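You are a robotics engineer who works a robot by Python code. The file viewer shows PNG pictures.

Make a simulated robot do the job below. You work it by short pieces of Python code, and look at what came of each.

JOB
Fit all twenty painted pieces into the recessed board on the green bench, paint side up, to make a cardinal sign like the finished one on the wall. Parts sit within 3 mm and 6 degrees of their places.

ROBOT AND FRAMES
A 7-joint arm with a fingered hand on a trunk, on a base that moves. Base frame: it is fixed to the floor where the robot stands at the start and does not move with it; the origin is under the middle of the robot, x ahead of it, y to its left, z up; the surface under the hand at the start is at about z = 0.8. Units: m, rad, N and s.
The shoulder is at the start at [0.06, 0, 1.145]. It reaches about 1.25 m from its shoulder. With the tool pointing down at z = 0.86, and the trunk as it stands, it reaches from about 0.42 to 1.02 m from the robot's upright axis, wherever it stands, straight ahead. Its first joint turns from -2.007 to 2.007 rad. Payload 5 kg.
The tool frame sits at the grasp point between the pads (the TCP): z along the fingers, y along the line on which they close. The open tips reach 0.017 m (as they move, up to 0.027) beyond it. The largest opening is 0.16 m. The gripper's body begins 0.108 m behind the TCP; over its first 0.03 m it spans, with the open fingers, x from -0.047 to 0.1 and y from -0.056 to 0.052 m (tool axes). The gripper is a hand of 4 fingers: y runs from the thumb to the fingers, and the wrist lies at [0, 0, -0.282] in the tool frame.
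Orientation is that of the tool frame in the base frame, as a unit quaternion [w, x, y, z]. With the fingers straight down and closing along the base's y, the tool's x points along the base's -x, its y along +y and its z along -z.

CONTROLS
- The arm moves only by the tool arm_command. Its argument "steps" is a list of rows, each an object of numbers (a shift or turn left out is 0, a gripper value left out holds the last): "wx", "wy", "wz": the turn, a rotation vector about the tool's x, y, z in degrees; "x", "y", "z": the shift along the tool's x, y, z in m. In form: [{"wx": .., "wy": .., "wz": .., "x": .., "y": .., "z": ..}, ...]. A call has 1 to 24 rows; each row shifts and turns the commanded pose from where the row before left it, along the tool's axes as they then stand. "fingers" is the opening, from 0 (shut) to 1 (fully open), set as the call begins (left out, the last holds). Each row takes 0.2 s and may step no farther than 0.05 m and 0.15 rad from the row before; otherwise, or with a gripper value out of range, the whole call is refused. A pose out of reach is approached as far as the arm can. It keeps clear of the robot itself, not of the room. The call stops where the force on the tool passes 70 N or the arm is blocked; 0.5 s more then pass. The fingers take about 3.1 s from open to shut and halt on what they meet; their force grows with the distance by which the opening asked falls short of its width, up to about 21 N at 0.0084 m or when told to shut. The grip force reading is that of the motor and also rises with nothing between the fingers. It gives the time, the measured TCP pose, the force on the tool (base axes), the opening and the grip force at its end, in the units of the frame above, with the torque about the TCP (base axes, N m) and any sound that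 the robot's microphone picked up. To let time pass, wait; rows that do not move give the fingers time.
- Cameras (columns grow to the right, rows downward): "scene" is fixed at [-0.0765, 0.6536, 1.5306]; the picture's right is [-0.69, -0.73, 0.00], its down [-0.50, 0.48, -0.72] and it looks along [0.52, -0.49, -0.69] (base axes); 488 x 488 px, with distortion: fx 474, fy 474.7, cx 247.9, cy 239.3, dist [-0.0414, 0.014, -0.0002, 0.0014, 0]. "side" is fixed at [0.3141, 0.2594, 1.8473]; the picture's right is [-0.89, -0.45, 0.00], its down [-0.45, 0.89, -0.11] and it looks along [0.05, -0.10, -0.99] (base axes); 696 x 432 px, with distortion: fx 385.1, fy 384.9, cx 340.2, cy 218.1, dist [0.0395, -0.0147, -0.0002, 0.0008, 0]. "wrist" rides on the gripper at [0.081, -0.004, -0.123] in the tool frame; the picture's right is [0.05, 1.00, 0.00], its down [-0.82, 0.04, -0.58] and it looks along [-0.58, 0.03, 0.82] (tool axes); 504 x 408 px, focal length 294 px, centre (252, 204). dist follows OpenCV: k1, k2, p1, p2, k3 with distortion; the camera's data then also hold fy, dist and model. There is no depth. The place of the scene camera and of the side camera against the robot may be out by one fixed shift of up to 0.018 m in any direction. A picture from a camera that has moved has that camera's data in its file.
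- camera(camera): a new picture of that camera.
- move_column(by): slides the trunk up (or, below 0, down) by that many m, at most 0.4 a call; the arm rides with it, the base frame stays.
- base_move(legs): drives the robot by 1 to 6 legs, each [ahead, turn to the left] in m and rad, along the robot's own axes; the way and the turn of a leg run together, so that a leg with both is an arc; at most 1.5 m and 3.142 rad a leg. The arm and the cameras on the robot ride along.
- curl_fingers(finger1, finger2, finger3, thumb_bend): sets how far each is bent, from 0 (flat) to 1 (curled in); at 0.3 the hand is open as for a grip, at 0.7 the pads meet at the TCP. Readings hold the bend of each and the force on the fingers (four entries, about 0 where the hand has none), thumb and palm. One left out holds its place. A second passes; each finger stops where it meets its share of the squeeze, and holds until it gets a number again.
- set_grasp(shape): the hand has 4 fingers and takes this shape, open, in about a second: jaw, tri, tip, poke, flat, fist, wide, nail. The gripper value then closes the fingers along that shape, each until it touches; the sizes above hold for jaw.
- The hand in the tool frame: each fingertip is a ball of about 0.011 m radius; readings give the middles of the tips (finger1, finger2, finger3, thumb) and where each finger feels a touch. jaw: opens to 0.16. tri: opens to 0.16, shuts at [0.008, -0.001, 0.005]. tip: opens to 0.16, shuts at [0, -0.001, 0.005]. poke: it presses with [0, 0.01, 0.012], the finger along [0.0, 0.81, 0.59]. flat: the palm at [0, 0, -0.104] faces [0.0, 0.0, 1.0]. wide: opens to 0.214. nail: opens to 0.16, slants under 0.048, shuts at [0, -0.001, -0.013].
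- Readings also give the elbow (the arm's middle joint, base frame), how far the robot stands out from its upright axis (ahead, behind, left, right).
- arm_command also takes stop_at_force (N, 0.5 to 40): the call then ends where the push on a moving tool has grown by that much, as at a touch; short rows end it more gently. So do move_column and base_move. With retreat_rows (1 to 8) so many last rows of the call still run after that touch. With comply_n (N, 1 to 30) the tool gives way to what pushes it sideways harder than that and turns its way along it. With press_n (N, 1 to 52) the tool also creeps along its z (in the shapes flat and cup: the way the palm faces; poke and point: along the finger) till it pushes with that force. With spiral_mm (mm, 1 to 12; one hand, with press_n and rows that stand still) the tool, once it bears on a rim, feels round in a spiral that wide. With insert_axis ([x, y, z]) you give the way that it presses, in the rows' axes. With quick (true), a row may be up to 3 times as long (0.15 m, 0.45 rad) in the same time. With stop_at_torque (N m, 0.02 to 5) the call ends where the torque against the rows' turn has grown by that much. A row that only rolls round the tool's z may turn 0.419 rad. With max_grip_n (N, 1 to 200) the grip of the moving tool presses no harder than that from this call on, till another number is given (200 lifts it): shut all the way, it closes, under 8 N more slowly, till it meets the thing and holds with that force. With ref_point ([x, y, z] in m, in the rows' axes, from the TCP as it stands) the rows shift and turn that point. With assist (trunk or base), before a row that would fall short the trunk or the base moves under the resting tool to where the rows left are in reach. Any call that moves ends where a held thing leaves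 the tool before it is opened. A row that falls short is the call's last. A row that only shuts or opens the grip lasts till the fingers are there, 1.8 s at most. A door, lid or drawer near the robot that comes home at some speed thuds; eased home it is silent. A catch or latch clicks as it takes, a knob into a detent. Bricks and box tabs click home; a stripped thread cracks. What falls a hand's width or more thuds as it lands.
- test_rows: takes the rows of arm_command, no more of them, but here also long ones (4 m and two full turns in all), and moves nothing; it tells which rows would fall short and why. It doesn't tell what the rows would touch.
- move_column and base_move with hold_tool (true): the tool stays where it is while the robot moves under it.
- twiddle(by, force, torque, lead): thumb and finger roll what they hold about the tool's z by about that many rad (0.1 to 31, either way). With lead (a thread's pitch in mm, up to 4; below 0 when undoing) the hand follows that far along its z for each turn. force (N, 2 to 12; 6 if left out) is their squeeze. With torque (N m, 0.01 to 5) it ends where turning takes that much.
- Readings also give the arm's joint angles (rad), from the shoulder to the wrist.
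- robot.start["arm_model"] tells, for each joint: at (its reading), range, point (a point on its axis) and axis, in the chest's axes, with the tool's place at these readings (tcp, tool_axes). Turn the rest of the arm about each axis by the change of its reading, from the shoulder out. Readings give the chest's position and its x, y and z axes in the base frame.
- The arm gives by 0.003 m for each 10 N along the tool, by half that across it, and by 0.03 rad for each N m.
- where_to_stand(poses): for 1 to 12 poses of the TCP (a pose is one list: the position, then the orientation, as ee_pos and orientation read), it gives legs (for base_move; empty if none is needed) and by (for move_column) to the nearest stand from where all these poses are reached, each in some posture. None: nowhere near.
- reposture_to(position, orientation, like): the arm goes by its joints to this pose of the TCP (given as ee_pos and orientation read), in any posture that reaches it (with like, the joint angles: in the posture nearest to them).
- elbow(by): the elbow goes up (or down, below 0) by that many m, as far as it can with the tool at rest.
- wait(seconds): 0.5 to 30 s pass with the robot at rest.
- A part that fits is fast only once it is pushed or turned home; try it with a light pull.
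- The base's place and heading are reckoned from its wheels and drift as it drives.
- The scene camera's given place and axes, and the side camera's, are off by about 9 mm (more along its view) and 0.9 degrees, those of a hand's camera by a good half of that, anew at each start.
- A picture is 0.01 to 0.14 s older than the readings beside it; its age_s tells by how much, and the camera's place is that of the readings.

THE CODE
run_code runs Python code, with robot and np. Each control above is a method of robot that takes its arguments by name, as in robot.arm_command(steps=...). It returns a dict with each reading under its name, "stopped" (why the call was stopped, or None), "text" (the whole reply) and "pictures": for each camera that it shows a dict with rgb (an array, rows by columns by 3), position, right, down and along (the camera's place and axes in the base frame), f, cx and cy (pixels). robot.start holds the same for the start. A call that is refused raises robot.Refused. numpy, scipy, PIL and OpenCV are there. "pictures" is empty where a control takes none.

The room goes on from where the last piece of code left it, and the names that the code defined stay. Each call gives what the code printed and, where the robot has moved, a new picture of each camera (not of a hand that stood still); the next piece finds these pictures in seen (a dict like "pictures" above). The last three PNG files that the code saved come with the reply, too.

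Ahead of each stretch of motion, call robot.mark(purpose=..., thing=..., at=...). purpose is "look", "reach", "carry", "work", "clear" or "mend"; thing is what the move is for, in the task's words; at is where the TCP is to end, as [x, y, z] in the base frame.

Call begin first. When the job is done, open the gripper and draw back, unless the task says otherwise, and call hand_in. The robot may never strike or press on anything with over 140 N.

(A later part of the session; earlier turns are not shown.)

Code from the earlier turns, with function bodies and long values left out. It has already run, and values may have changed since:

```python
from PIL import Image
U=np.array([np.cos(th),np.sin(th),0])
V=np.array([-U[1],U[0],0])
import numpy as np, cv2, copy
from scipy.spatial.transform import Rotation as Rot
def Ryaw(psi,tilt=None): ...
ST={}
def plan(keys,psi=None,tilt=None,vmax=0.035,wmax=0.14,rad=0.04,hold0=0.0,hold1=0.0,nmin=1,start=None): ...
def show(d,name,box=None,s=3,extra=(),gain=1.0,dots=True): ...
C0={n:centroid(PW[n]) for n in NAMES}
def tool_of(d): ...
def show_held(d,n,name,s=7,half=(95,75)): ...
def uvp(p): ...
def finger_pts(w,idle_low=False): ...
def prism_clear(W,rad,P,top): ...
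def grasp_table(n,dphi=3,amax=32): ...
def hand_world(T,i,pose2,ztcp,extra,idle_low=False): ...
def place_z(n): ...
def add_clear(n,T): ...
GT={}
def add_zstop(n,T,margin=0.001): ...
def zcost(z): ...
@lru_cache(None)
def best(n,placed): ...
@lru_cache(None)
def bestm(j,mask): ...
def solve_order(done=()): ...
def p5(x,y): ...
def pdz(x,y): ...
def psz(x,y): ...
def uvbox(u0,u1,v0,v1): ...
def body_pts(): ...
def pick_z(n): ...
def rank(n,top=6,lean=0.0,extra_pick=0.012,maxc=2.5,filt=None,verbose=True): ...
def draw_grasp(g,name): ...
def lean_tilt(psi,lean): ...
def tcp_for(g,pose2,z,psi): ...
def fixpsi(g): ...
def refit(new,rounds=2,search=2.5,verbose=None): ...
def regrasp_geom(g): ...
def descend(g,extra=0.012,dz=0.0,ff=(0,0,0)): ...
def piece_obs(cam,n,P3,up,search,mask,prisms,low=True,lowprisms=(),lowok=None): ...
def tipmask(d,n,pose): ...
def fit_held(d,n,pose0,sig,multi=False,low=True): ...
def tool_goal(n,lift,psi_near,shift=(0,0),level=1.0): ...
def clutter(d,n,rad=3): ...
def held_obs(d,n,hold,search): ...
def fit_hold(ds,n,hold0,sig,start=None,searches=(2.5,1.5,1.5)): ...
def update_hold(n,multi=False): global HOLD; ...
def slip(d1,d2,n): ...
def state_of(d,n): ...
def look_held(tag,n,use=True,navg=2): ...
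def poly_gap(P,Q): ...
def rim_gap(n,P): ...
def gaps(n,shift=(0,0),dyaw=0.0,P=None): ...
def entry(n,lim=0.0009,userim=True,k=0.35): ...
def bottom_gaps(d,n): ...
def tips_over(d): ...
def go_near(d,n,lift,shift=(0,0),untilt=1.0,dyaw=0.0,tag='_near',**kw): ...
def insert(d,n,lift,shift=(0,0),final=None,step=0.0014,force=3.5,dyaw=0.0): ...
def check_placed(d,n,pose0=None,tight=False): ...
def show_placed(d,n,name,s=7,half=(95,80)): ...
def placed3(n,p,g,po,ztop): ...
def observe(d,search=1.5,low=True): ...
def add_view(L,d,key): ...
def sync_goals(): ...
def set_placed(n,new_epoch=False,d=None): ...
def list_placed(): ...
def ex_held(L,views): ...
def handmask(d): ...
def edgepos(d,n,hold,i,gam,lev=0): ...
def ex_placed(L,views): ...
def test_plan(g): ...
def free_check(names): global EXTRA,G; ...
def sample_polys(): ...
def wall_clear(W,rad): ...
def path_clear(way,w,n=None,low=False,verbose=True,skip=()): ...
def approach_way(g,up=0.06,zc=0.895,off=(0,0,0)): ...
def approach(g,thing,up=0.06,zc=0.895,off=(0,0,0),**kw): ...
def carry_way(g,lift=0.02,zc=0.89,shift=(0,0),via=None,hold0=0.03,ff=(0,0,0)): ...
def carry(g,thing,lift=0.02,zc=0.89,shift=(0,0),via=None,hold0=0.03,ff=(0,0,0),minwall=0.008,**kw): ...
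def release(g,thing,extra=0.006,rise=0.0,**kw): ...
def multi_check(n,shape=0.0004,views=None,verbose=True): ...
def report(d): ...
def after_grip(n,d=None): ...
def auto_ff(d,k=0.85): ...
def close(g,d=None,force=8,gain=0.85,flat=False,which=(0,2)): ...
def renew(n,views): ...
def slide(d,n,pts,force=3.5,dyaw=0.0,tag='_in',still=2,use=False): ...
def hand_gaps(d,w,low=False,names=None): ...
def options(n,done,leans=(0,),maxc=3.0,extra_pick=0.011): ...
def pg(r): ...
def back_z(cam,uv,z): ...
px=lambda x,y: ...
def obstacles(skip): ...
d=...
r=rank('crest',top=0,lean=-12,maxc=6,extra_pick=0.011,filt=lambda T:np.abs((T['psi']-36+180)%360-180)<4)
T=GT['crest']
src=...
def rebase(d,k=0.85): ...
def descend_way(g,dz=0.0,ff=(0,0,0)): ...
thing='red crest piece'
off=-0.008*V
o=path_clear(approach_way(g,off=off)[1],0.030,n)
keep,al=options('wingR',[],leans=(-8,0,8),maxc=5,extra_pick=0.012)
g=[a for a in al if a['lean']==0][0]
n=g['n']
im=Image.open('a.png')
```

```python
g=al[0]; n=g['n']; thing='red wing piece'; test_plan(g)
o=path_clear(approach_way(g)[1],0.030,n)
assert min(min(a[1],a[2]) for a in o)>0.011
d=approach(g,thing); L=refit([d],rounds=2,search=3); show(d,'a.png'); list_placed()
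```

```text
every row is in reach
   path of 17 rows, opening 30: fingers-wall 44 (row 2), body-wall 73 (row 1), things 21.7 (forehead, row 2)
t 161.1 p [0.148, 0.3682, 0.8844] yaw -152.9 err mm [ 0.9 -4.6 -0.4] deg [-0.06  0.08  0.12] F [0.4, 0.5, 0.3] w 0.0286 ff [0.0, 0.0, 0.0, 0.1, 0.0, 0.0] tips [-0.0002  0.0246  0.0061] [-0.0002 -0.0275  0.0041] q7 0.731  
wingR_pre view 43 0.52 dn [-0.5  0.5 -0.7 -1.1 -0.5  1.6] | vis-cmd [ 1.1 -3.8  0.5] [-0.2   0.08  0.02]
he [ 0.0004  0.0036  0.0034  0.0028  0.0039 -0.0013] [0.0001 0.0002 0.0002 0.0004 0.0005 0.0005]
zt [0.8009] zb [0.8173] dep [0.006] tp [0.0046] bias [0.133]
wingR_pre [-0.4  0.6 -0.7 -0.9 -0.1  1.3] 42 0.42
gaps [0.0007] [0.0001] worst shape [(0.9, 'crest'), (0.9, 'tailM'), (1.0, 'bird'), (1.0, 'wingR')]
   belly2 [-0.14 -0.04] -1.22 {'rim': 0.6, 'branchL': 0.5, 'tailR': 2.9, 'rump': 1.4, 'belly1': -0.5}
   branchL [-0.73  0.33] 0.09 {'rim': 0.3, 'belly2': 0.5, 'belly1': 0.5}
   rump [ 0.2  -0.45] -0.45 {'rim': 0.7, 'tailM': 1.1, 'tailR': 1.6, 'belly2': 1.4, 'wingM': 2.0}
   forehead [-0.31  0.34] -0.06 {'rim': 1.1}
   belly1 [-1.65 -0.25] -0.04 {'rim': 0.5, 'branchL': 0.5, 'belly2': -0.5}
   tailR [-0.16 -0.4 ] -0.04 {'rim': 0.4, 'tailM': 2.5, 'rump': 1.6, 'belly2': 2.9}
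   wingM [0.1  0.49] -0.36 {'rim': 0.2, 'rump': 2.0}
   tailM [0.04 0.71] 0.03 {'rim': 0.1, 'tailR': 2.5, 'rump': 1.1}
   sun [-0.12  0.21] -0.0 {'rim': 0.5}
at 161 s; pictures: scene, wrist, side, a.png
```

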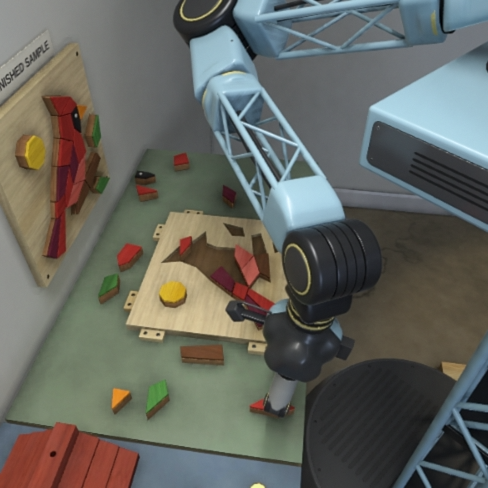

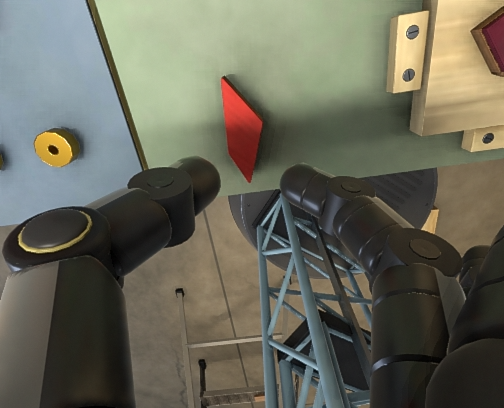

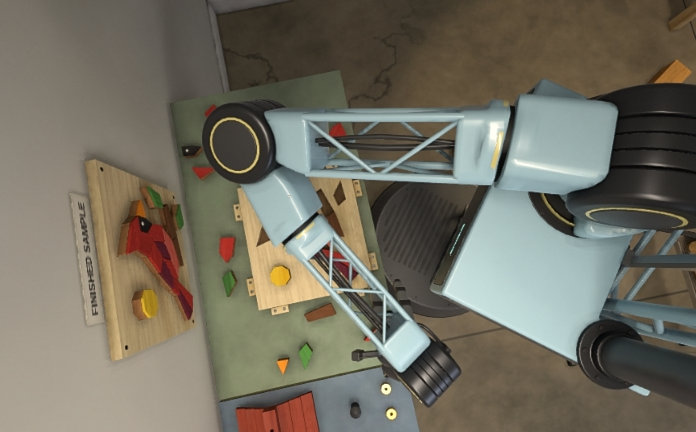

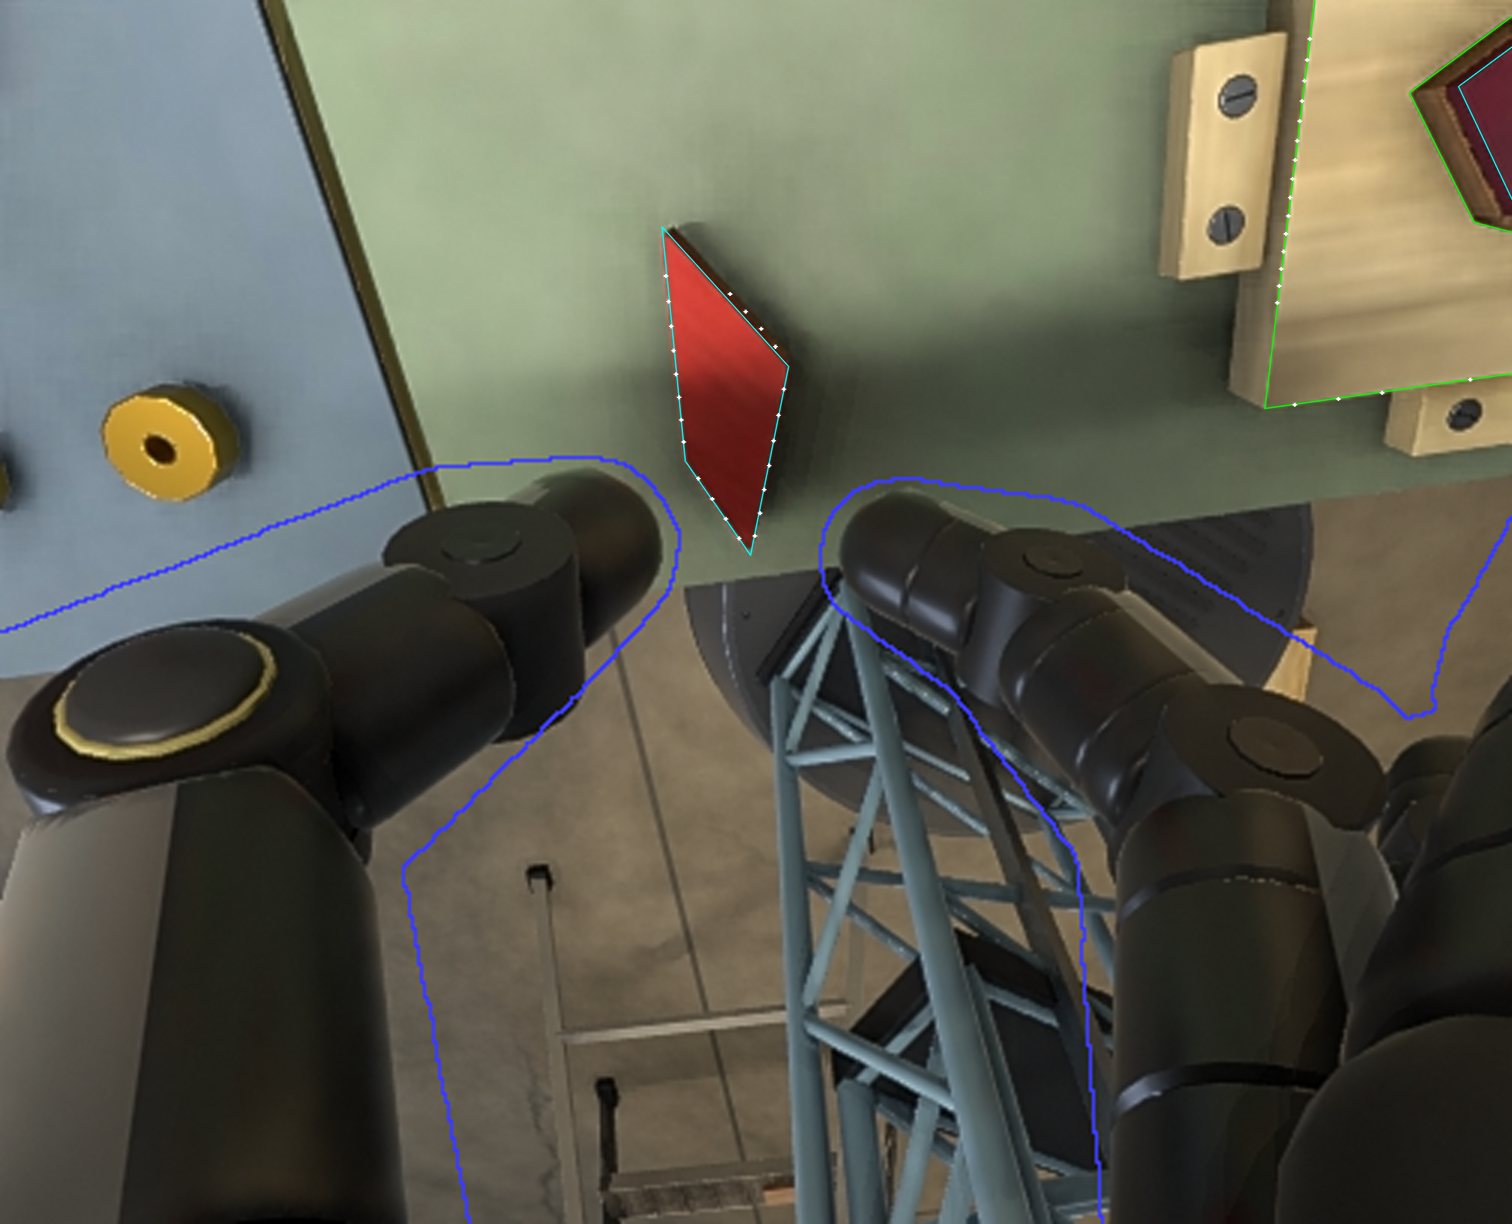

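```python
el=np.array(ST['r']['elbow']); print('elbow',np.round([el@U,el@V,el[2]],3),ST['r']['joint angles'])
rebase(d,0.75); d=descend(g,extra=0.012,ff=(0,0,-0.0004)); L=refit([d],rounds=1); show(d,'a.png',(100,60,420,300),4,gain=1.3)
```

```text
elbow [0.209 0.5   1.253] [-0.237, 1.791, 1.056, 2.426, 0.93, -1.513, 0.731]
pinch: w 22.4 angle 8 com 0.3
t 163.0 p [0.1533, 0.3788, 0.824] yaw -152.7 err mm [-0.7  1.1 -1. ] deg [ 0.01 -0.26  0.26] F [0.9, 0.4, -0.3] w 0.0328 ff [0.0, 0.0, 0.0, 0.0, 0.0, 0.0] tips [0.     0.0274 0.0068] [ 0.0002 -0.0308  0.0038] q7 0.705  
wingR_low view 33 0.46 dn [ 0.2  0.2 -0.2 -0.6 -1.1  3. ] | vis-cmd [-0.8  1.2 -0.8] [ 0.1  -0.25  0.  ]
   off the wanted grasp (tool axes) mm [-0.3 -1.5  1.1]
he [ 0.0004  0.0036  0.0034  0.0028  0.0039 -0.0012] [0.0001 0.0002 0.0002 0.0004 0.0005 0.0005]
zt [0.8009] zb [0.8173] dep [0.006] tp [0.0046] bias [0.133]
wingR_low [ 0.1  0.2 -0.3 -0.2 -0.6  2.9] 41 0.39
gaps [0.0007] [0.0001] worst shape [(0.9, 'cheek'), (0.9, 'crest'), (0.9, 'tailM'), (1.1, 'wingR')]
at 163 s; pictures: scene, wrist, side, a.png
```

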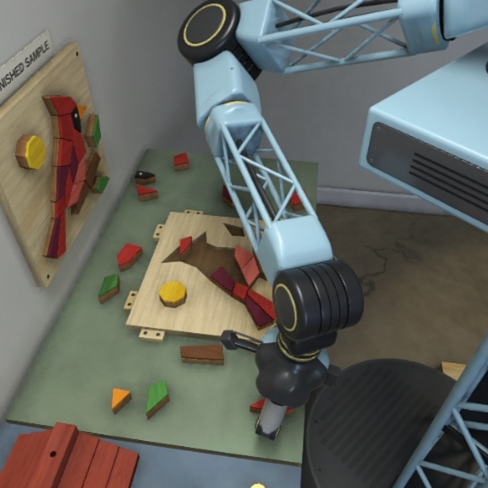

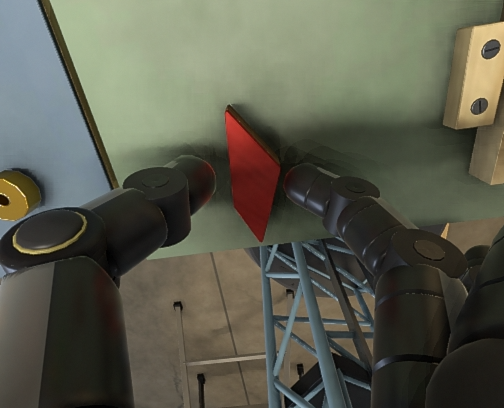

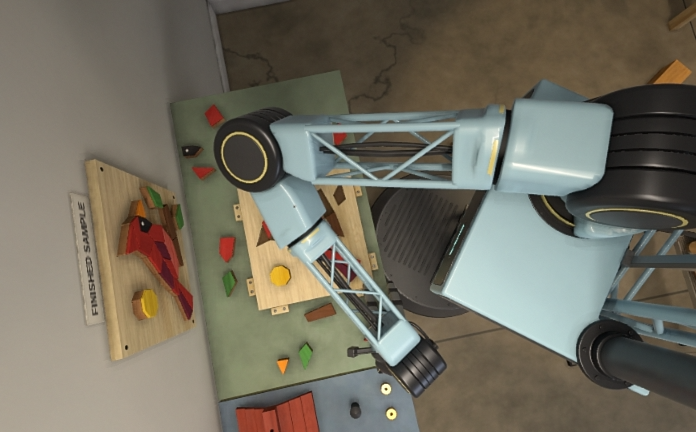

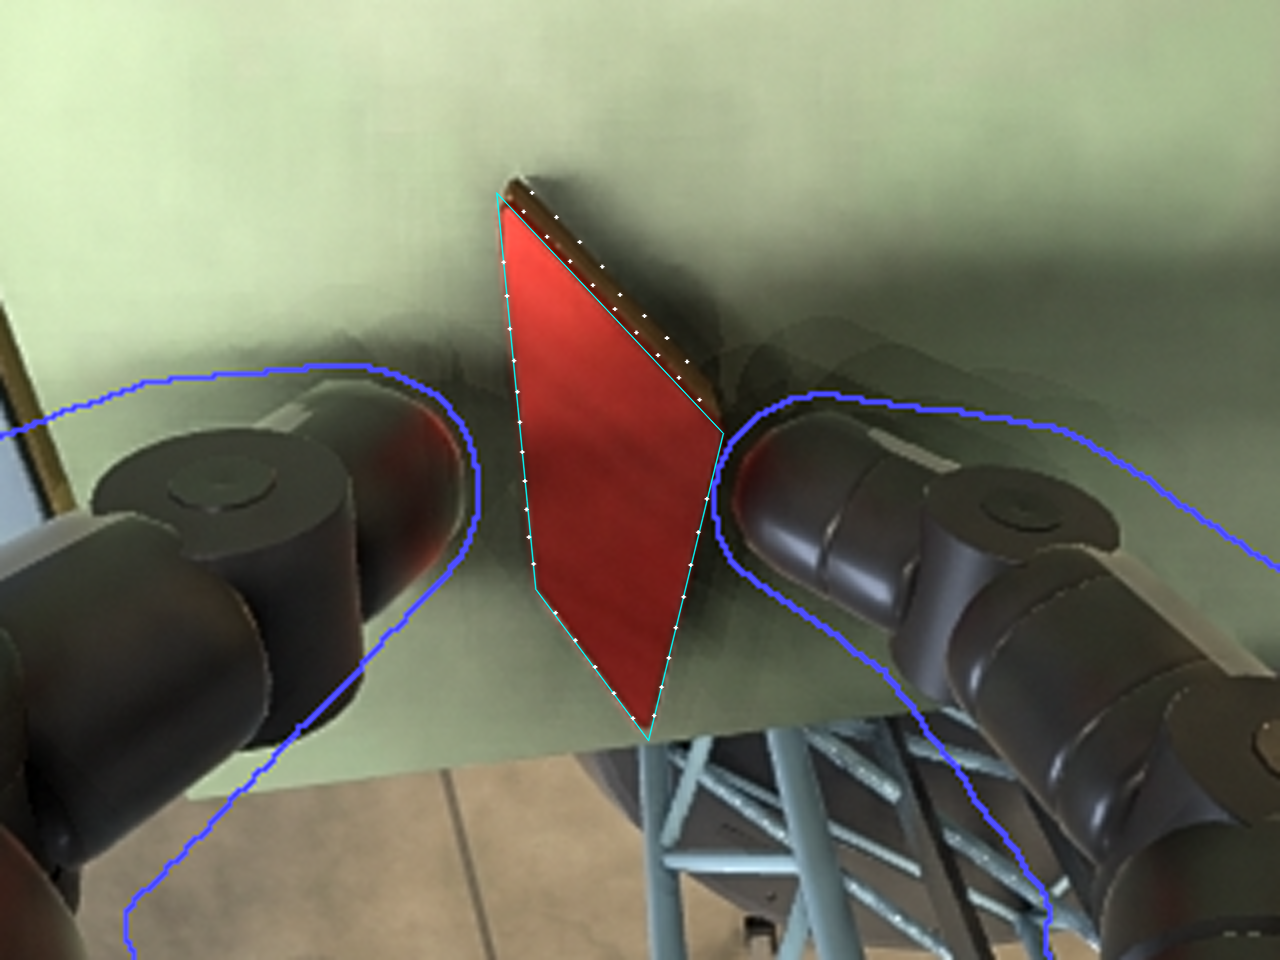

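```python
d=close(g); show_held(d,n,'a.png',s=6,half=(110,90)); sh=entry(n,lim=0.004,userim=False,k=0.03)
```

```text
pinch: w 22.4 angle 8 com 0.3
   correction (tool axes) [ 0.3  1.4 -1.1]
t 163.9 p [0.1543, 0.3804, 0.8251] yaw -152.6 err mm [-0.3  3.7 -0.8] deg [ 0.12 -0.24  0.38] F [-0.1, -0.5, 1.1] w 0.0159 ff [0.0, 2.4, 0.0, 0.1, 2.3, 0.1] tips [-0.0002  0.0194  0.0067] [-0.0002 -0.0234  0.0036] q7 0.703  
    touch [None, [0.0007, 0.0112, 0.008], None, [0.0007, -0.0119, 0.0047]]
   bend [0.02, 0.65, 0.02, 0.65]
t 164.6 p [0.1543, 0.3804, 0.8247] yaw -152.6 err mm [-0.3  3.7 -1.2] deg [ 0.12 -0.24  0.38] F [-0.8, 1.0, 0.7] w 0.019 ff [0.0, 6.7, 0.0, 0.1, 6.7, 0.1] tips [0.0002 0.019  0.0057] [-0.0002 -0.0234  0.0036] q7 0.703  
    touch [None, [0.0012, 0.0104, 0.0062], None, [0.0005, -0.0115, 0.0037]]
   bend [0.13, 0.66, 0.13, 0.65]
wingR_grip view 0 None dn [0. 0. 0. 0. 0. 0.] | vis-cmd [-1.1  2.6 -2.2] [ 0.1  -0.18  0.29]
   few landmarks: reading minus carried-over [-0.3  1.3 -1.5]
   hold: n [32] med [0.3] shift [-0.7 -1.9 -0.3] turn [-0.4 -0.2 -0.9] sig [0.2 0.  0.3] [0.5 0.5 0.2]
   entry shift [ 4.  -0.7] {'rim': 5.38, 'rump': 2.75, 'belly2': 1.65, 'belly1': 2.94, 'wingM': 1.6} at goal {'rim': 1.75, 'tailR': 3.01, 'rump': 0.79, 'belly2': 0.59, 'belly1': 2.07, 'wingM': 1.6}
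at 165 s; pictures: scene, wrist, side, a.png
```

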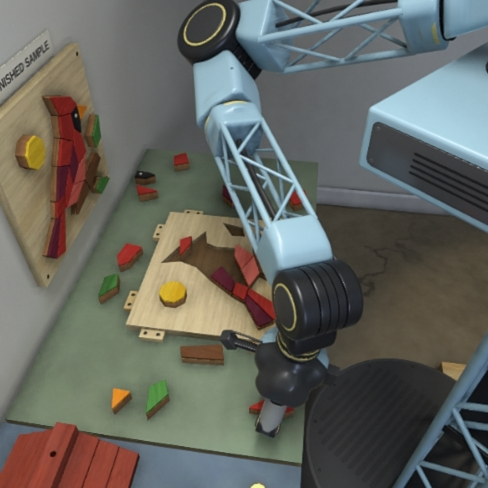

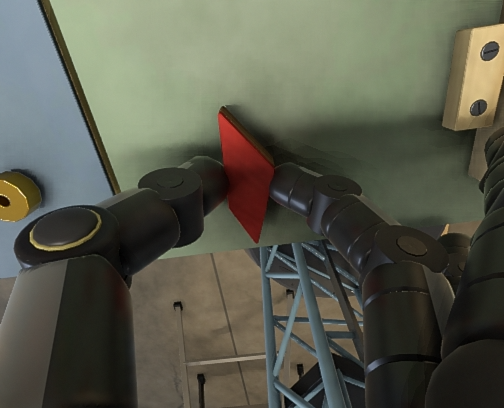

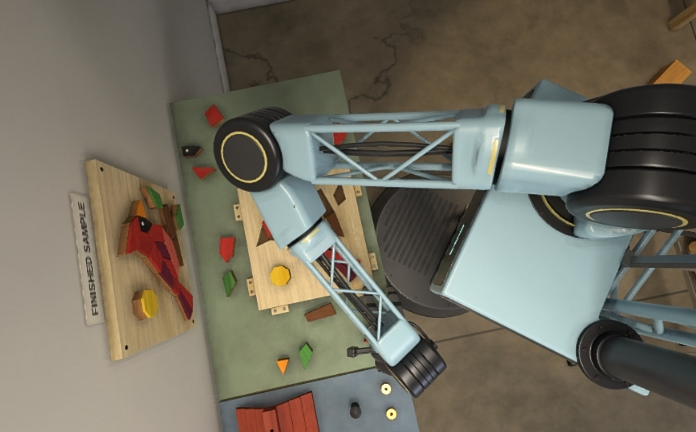

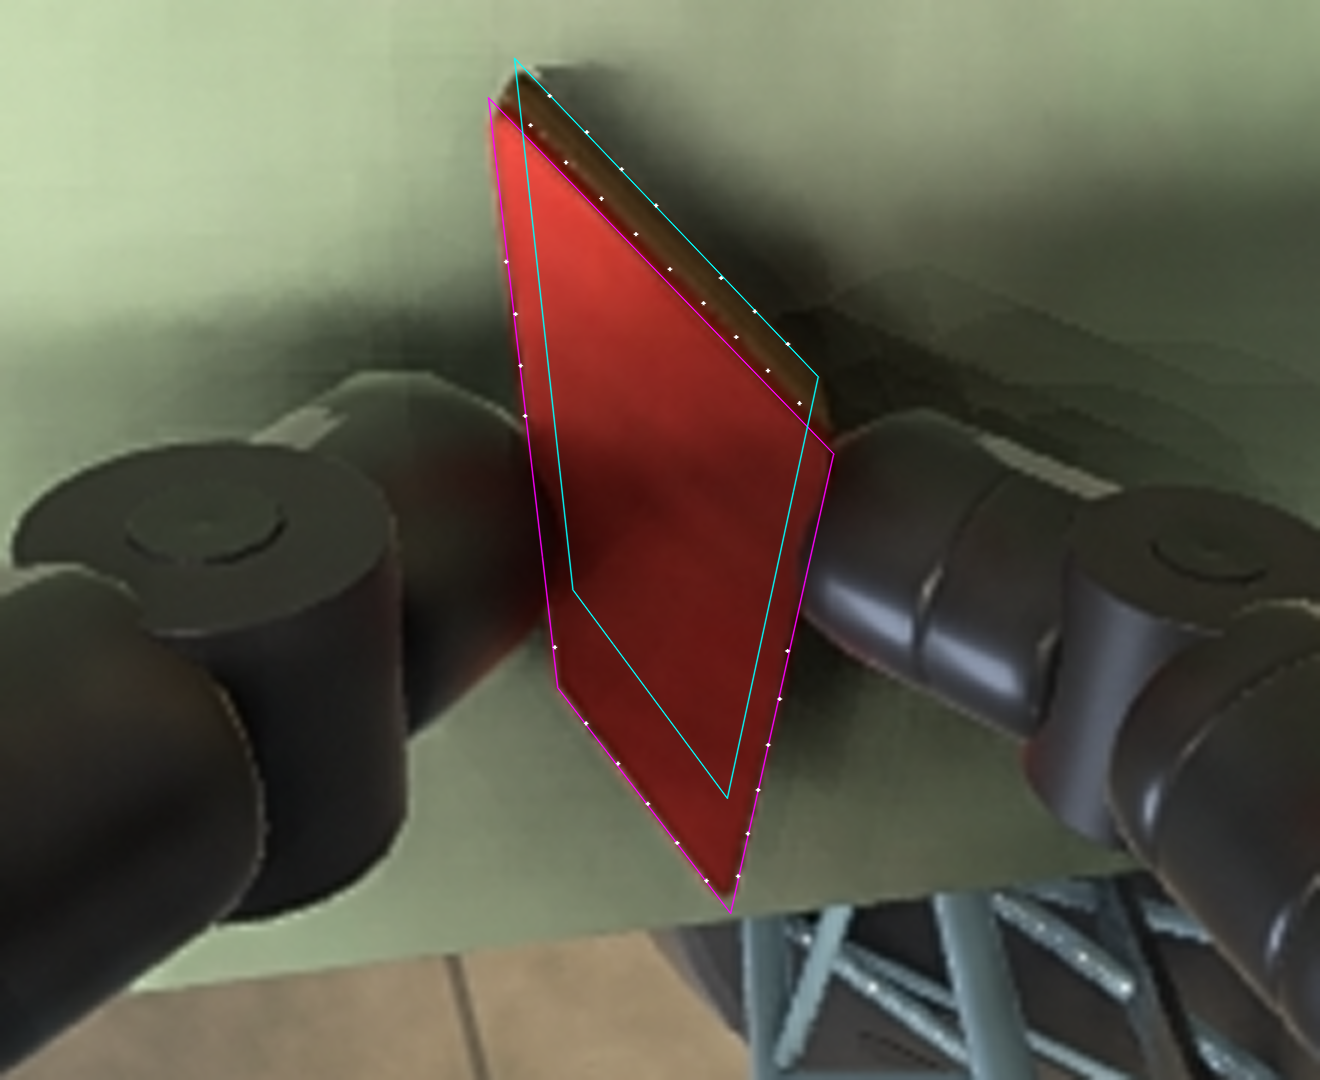

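```python
sh=np.array([0.0035,-0.0006]); d=carry(g,thing,lift=0.0265,shift=sh); L=refit([d],rounds=2); update_hold(n); state_of(d,n); bottom_gaps(d,n); show(d,'a.png',(60,0,440,330),4); list_placed()
```

```text
path of 15 rows, opening 22: fingers-wall 105 (row 1), body-wall 118 (row 1), things 13.2 (wingM, row 15)
t 168.1 p [0.395, 0.2354, 0.8604] yaw 163.2 err mm [ 0.2  0.6 -1. ] deg [ 0.04 -0.41  0.13] F [0.1, -0.2, -0.1] w 0.019 ff [0.0, 6.5, 0.0, 0.1, 6.7, 0.0] tips [0.0003 0.0178 0.0062] [-0.0002 -0.0234  0.0036] q7 0.831  
    touch [None, [0.0012, 0.0102, 0.0061], None, [0.0011, -0.0117, 0.0036]]
   bend [0.24, 0.66, 0.27, 0.65]
wingR_hover view 168 0.55 dn [ 0.6 -0.4  0.4 -1.3 -2.2  1.1] | vis-cmd [-0.1  1.3 -1.4] [-0.09 -0.34  0.09]
   last picture alone: n [26] med [0.49] shift [ 0.33 -0.12 -0.07] turn [-0.1  0.3 -0.4]
   hold: n [32, 25] med [0.31, 0.5] shift [-0.5 -2.  -0.5] turn [-1.1 -0.4 -1.2] sig [0.1 0.  0.3] [0.5 0.5 0.2]
   OFF mm [3.65 0.51] yaw 0.32 tilt [-0.7  0. ] height 25.3 | view sig [0.11 0.06 0.05]
he [ 0.0005  0.0036  0.0034  0.0028  0.0038 -0.0011] [0.0001 0.0002 0.0002 0.0004 0.0005 0.0005]
zt [0.8009] zb [0.8173] dep [0.0059] tp [0.0046] bias [0.1353]
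wingR_hover [ 0.5 -0.4  0.3 -1.1 -2.   1. ] 172 0.44
gaps [0.0007] [0.0001] worst shape [(0.9, 'cheek'), (0.9, 'crest'), (0.9, 'tailM'), (1.1, 'wingR')]
   hold: n [32, 25] med [0.32, 0.5] shift [-0.5 -1.9 -0.5] turn [-1.1 -0.4 -1.2] sig [0.1 0.  0.3] [0.5 0.5 0.2]
   OFF mm [3.75 0.49] yaw 0.34 tilt [-0.7  0. ] height 25.4 | view sig [0.11 0.06 0.05]
   gaps of the bottom {'rim': 5.41, 'rump': 1.62, 'belly2': 2.59, 'wingM': 0.2}
   belly2 [-0.12 -0.03] -0.95 {'rim': 0.6, 'branchL': 0.6, 'tailR': 2.8, 'rump': 1.4, 'belly1': -0.2}
   branchL [-0.73  0.35] 0.12 {'rim': 0.3, 'belly2': 0.6, 'belly1': 0.8}
   rump [ 0.14 -0.47] -0.33 {'rim': 0.7, 'tailM': 1.0, 'tailR': 1.6, 'belly2': 1.4, 'wingM': 2.1}
   forehead [-0.31  0.36] -0.06 {'rim': 1.1}
   belly1 [-1.35 -0.33] 0.08 {'rim': 0.4, 'branchL': 0.8, 'belly2': -0.2}
   tailR [-0.15 -0.38] -0.06 {'rim': 0.4, 'tailM': 2.5, 'rump': 1.6, 'belly2': 2.8}
   wingM [0.17 0.47] -0.41 {'rim': 0.2, 'rump': 2.1}
   tailM [0.03 0.72] 0.03 {'rim': 0.1, 'tailR': 2.5, 'rump': 1.0}
   sun [-0.15  0.16] -0.08 {'rim': 0.5}
at 168 s; pictures: scene, wrist, side, a.png
```

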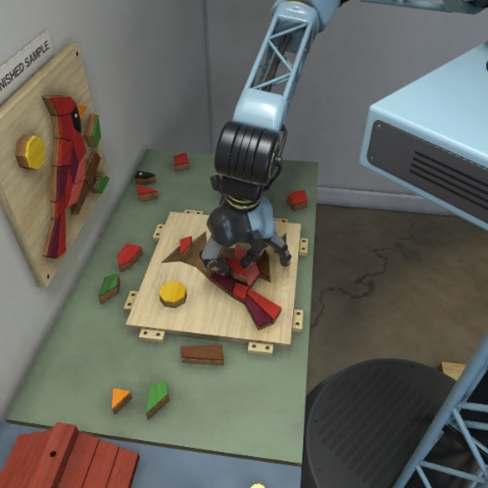

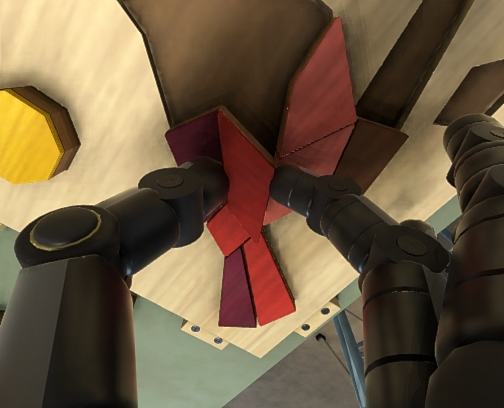

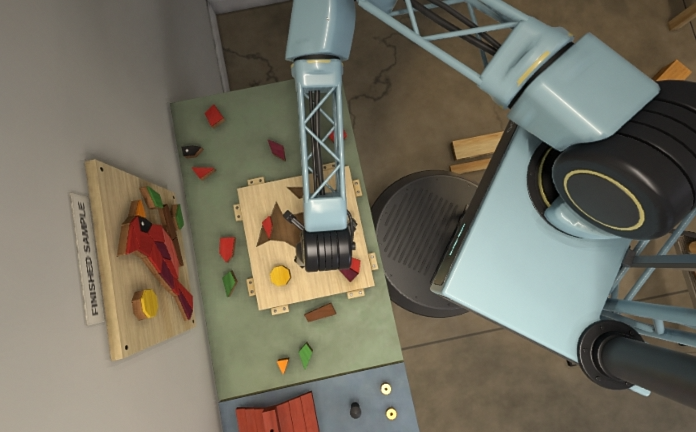

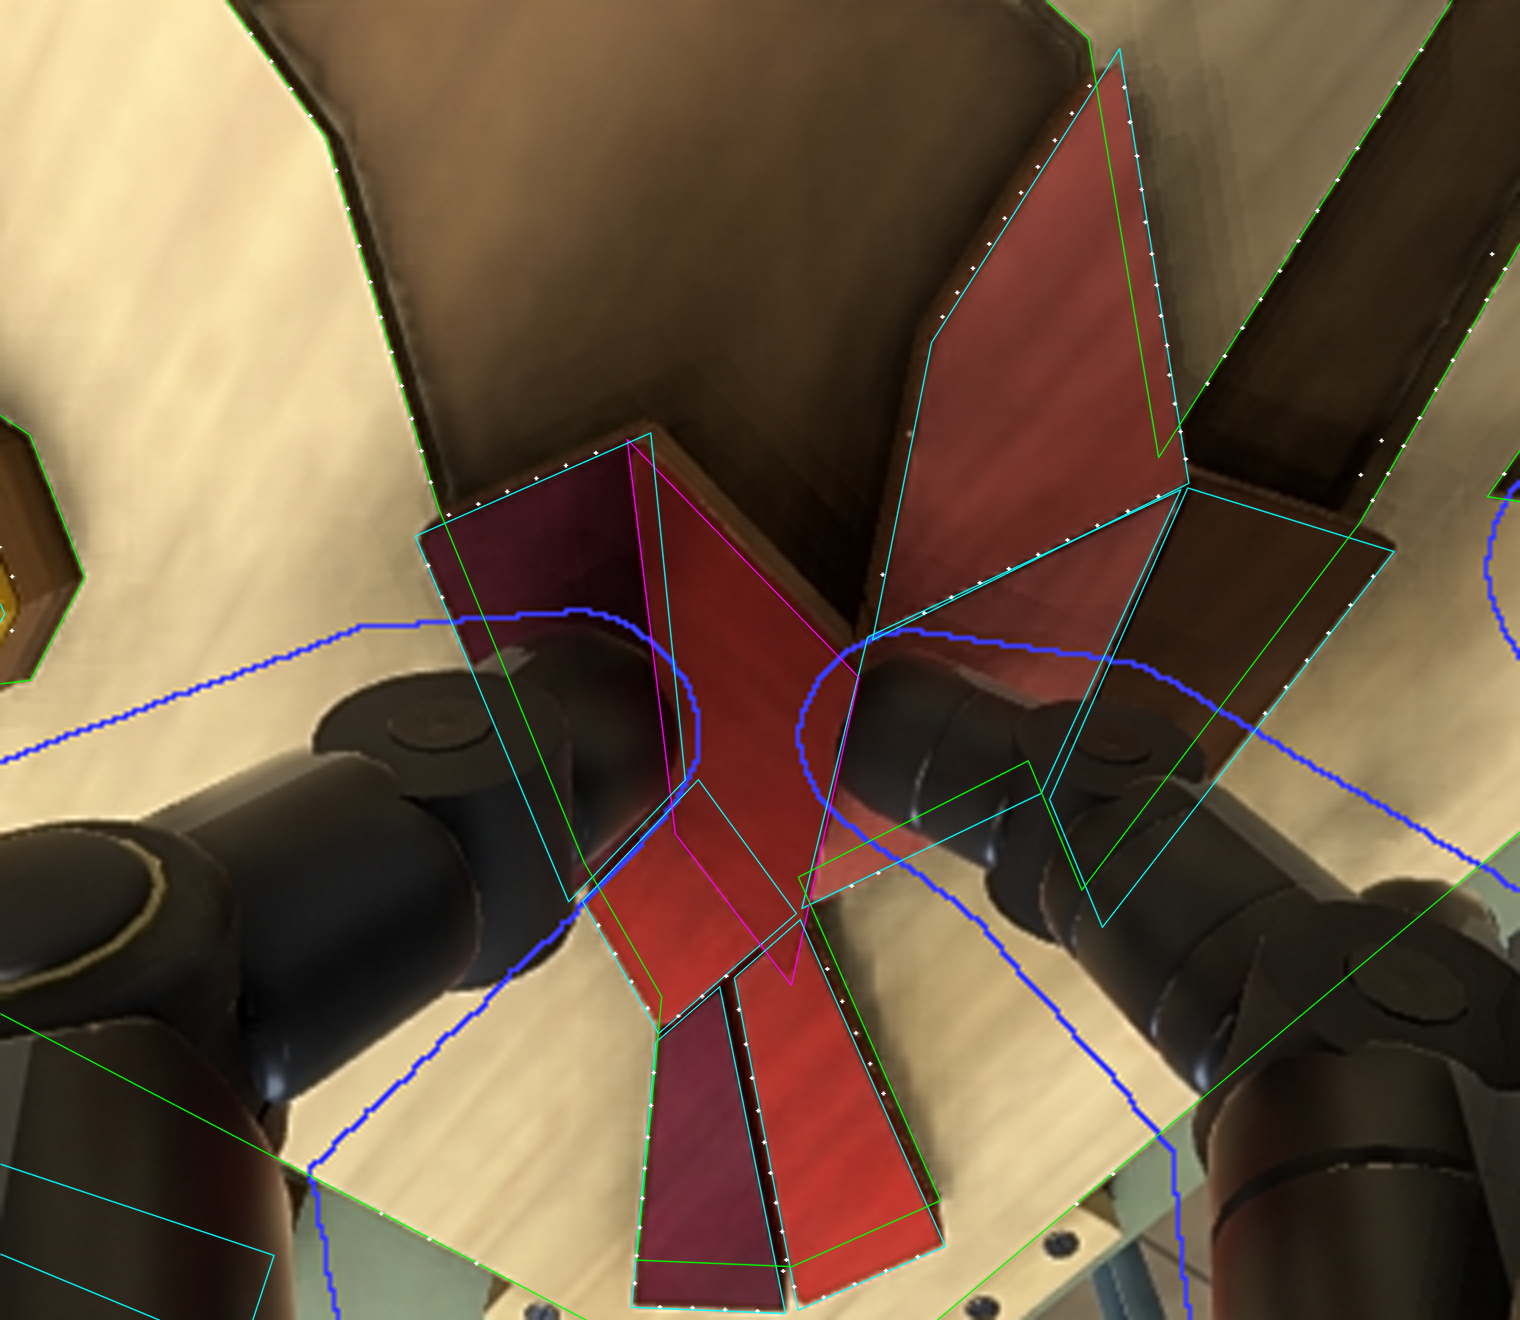

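```python
renew('belly1',[d]); L=refit([d],rounds=1); list_placed(); sh=entry(n,lim=0.0035,userim=False,k=0.03); update_hold(n)
d=slide(d,n,[(sh[0]*1000,sh[1]*1000,22.6)],force=4,tag='_near',still=0,use=True); show_held(d,n,'a.png',s=6,half=(110,90))
```

```text
free fit: n 31 med 0.44 off [-1.42 -0.88] yaw 0.08 tilt [-0.9  0.3] height -1.0 sig [0.2 0.1 0.3] [1.2 1.7 0.4]
   flat fit: n 33 med 0.91 off [-1.21 -0.31] yaw -0.05 sig [0.04 0.04]
   gaps {'rim': 0.44, 'branchL': 0.95, 'belly2': -0.01}
he [ 0.0005  0.0036  0.0034  0.0028  0.0038 -0.0011] [0.0001 0.0002 0.0002 0.0004 0.0005 0.0005]
zt [0.8009] zb [0.8173] dep [0.006] tp [0.0046] bias [0.1371]
wingR_hover [ 0.5 -0.4  0.2 -1.1 -1.8  1.1] 173 0.47
gaps [0.0007] [0.0001] worst shape [(0.9, 'cheek'), (0.9, 'crest'), (0.9, 'tailM'), (1.1, 'wingR')]
   belly2 [-0.12 -0.03] -0.93 {'rim': 0.6, 'branchL': 0.7, 'tailR': 2.8, 'rump': 1.4, 'belly1': 0.1}
   branchL [-0.74  0.33] 0.12 {'rim': 0.3, 'belly2': 0.7, 'belly1': 1.0}
   rump [ 0.15 -0.48] -0.34 {'rim': 0.7, 'tailM': 1.0, 'tailR': 1.6, 'belly2': 1.4, 'wingM': 2.1}
   forehead [-0.31  0.36] -0.06 {'rim': 1.1}
   belly1 [-1.12 -0.32] -0.08 {'rim': 0.4, 'branchL': 1.0, 'belly2': 0.1}
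   tailR [-0.16 -0.39] -0.06 {'rim': 0.4, 'tailM': 2.5, 'rump': 1.6, 'belly2': 2.8}
   wingM [0.2  0.47] -0.41 {'rim': 0.2, 'rump': 2.1}
   tailM [0.03 0.71] 0.04 {'rim': 0.1, 'tailR': 2.5, 'rump': 1.0}
   sun [-0.12  0.16] -0.07 {'rim': 0.5}
   entry shift [ 3.5 -0.7] {'rim': 4.9, 'rump': 2.61, 'belly2': 1.6, 'belly1': 2.6, 'wingM': 1.65} at goal {'rim': 1.75, 'tailR': 3.01, 'rump': 0.81, 'belly2': 0.76, 'belly1': 2.03, 'wingM': 1.56}
   hold: n [32, 25] med [0.33, 0.5] shift [-0.5 -1.9 -0.5] turn [-1.1 -0.4 -1.2] sig [0.1 0.  0.3] [0.5 0.5 0.2]
t 168.7 p [0.3932, 0.236, 0.8567] yaw 162.8 err mm [-1.2  2.4 -1.9] deg [0.27 0.13 0.02] F [-0.8, -1.2, -0.1] w 0.019 ff [0.0, 6.6, 0.1, 0.0, 6.6, 0.0] tips [0.0003 0.0178 0.0062] [-0.0002 -0.0234  0.0036] q7 0.833  
    touch [None, [0.0006, 0.0101, 0.0068], None, [0.0011, -0.012, 0.0039]]
   mean force None
wingR_near view 170 0.48 dn [ 0.3 -0.1 -0.9 -0.6  1.4 -0.3] | vis-cmd [-0.4  1.5 -0.8] [ 0.22  0.   -0.05]
   last picture alone: n [20] med [0.26] shift [ 0.06 -0.04 -0.04] turn [-0.1  0.2 -0.1]
   hold: n [32, 25, 20] med [0.38, 0.36, 0.23] shift [-0.5 -2.  -0.5] turn [-1.4 -0.5 -1.3] sig [0.1 0.  0.2] [0.5 0.4 0.2]
   OFF mm [ 2.84 -0.49] yaw -0.10 tilt [-0.6  0.6] height 23.1 | view sig [0.11 0.06 0.05]
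   gaps of the bottom {'rim': 4.35, 'rump': 2.16, 'belly2': 1.57, 'belly1': 2.52, 'wingM': 1.63}
   tips over the board (finger, thumb) [22.4, 23.5]
at 169 s; pictures: scene, wrist, side, a.png
```

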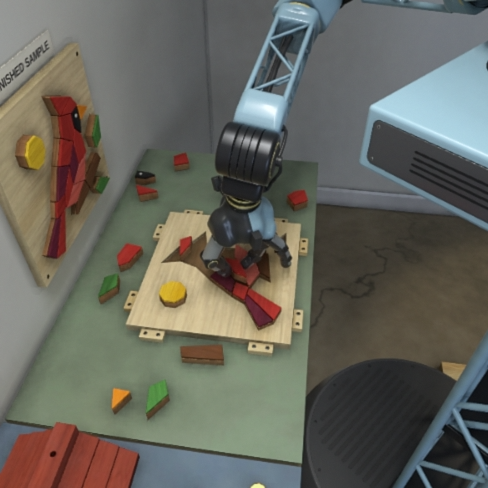

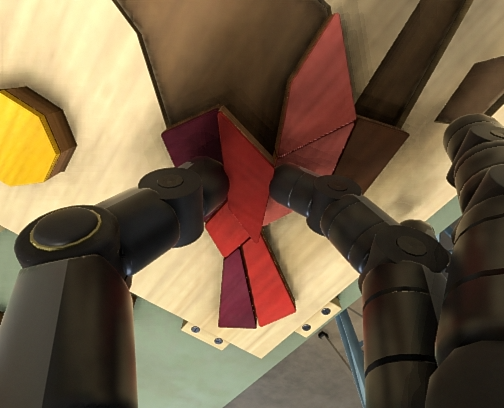

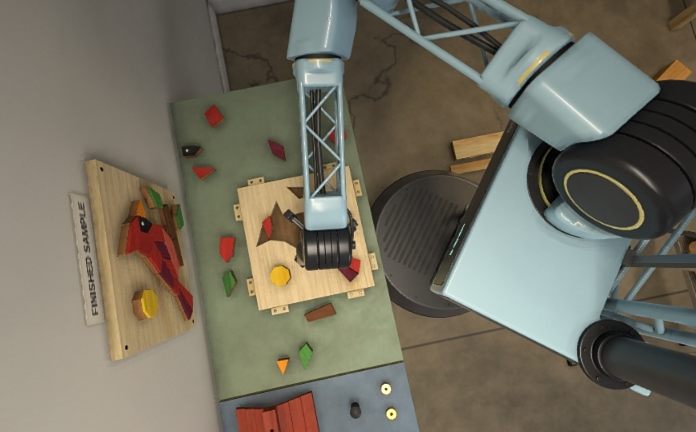

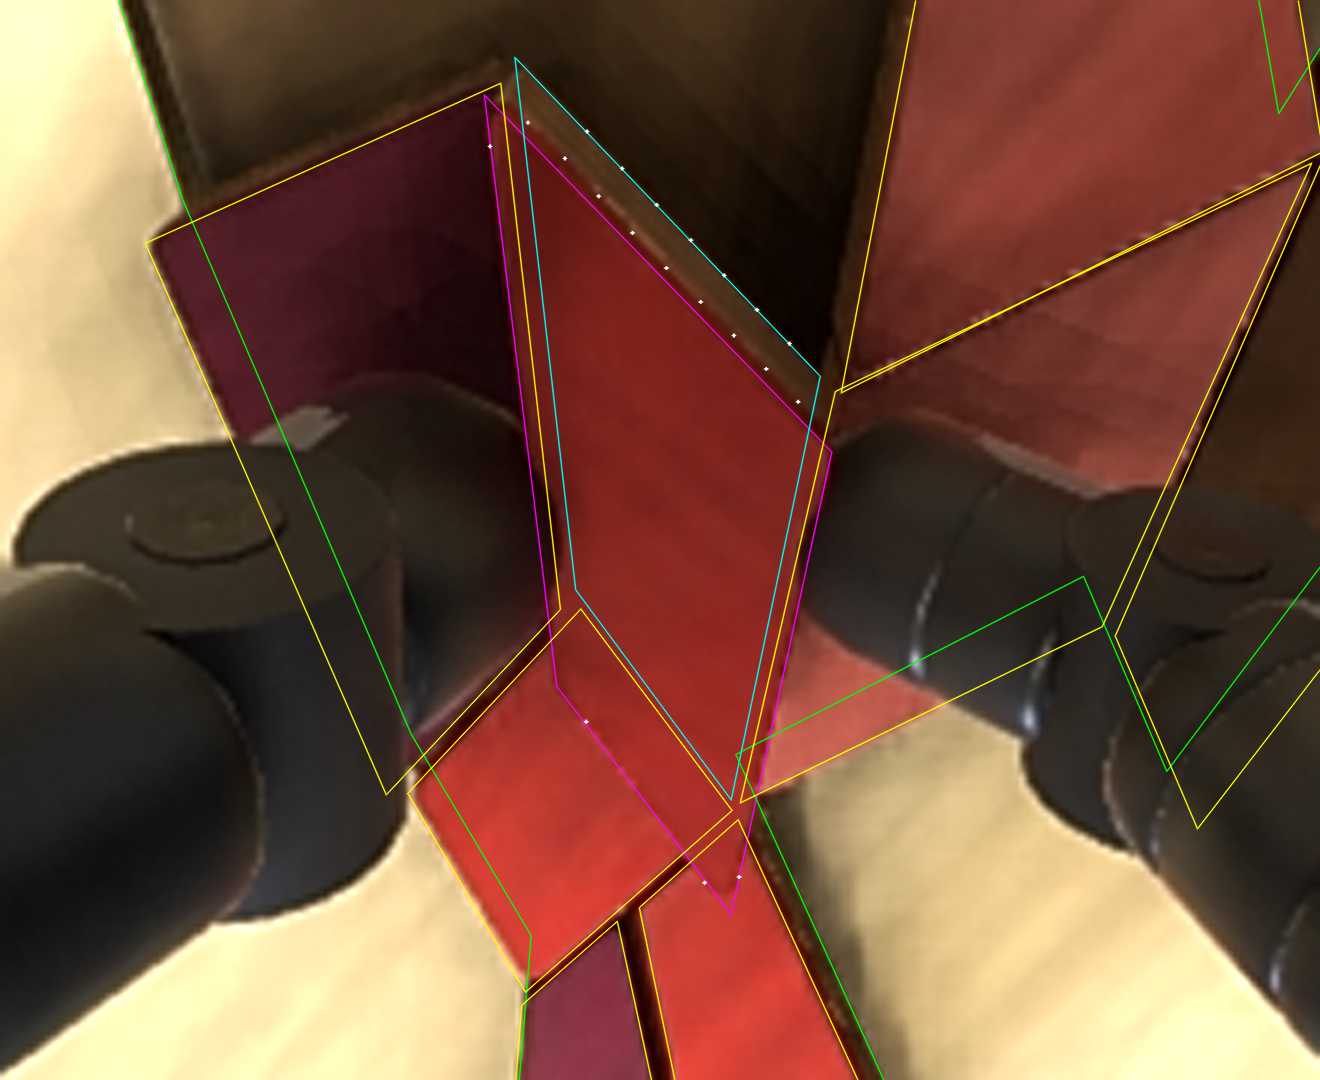

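```python
print(gaps(n,(0.0003,0.0002)))
d=slide(d,n,[(2.8,-0.5,21),(2.6,-0.45,19),(2.0,-0.3,17.5),(1.1,0,16.6),(0.5,0.15,16.1)],force=3.5,still=0); show_held(d,n,'a.png',s=6,half=(110,90)); print(hand_gaps(d,0.019))
```

```text
{'rim': np.float64(0.0020909656256035644), 'tailR': np.float64(0.0033026942589677592), 'rump': np.float64(0.000714801469237935), 'belly2': np.float64(0.001070719454449614), 'belly1': np.float64(0.0022622757242695152), 'wingM': np.float64(0.0013118369930041507)}
t 170.4 p [0.3918, 0.2348, 0.8513] yaw 162.8 err mm [-0.3  0.6 -0.3] deg [ 0.27  0.13 -0.08] F [0.4, -0.2, 0.6] w 0.0188 ff [0.0, 7.1, 0.0, 0.1, 8.1, 0.1] tips [0.0003 0.0191 0.0058] [ 0.     -0.0217  0.0038] q7 0.836 STOP: stopped in row 5: the force on the tool changed by as much as was asked; the commanded pose now lies on the row's line, as far along as the tool got
    touch [None, [0.0017, 0.0117, 0.0066], None, [0.0002, -0.0144, 0.0063]]
   mean force None
wingR_in view 171 0.46 dn [ 0.8 -0.6 -0.3 -0.7  0.2  0.3] | vis-cmd [0.8 1.8 0.6] [ 0.3   0.03 -0.15]
   last picture alone: n [19] med [0.2] shift [ 0.1   0.04 -0.05] turn [-0.   0.  -0.1]
   OFF mm [1.65 0.51] yaw -0.10 tilt [-0.5  0.6] height 17.5 | view sig [0.1  0.05 0.05]
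   gaps of the bottom {'rim': 3.5, 'rump': 0.82, 'belly2': 1.98, 'belly1': 2.99, 'wingM': 0.84}
   tips over the board (finger, thumb) [17.1, 17.8]
{'belly2': (4.3, 0), 'belly1': (5.7, 0), 'wingM': (4.0, 10)}
at 170 s; pictures: scene, wrist, side, a.png
```

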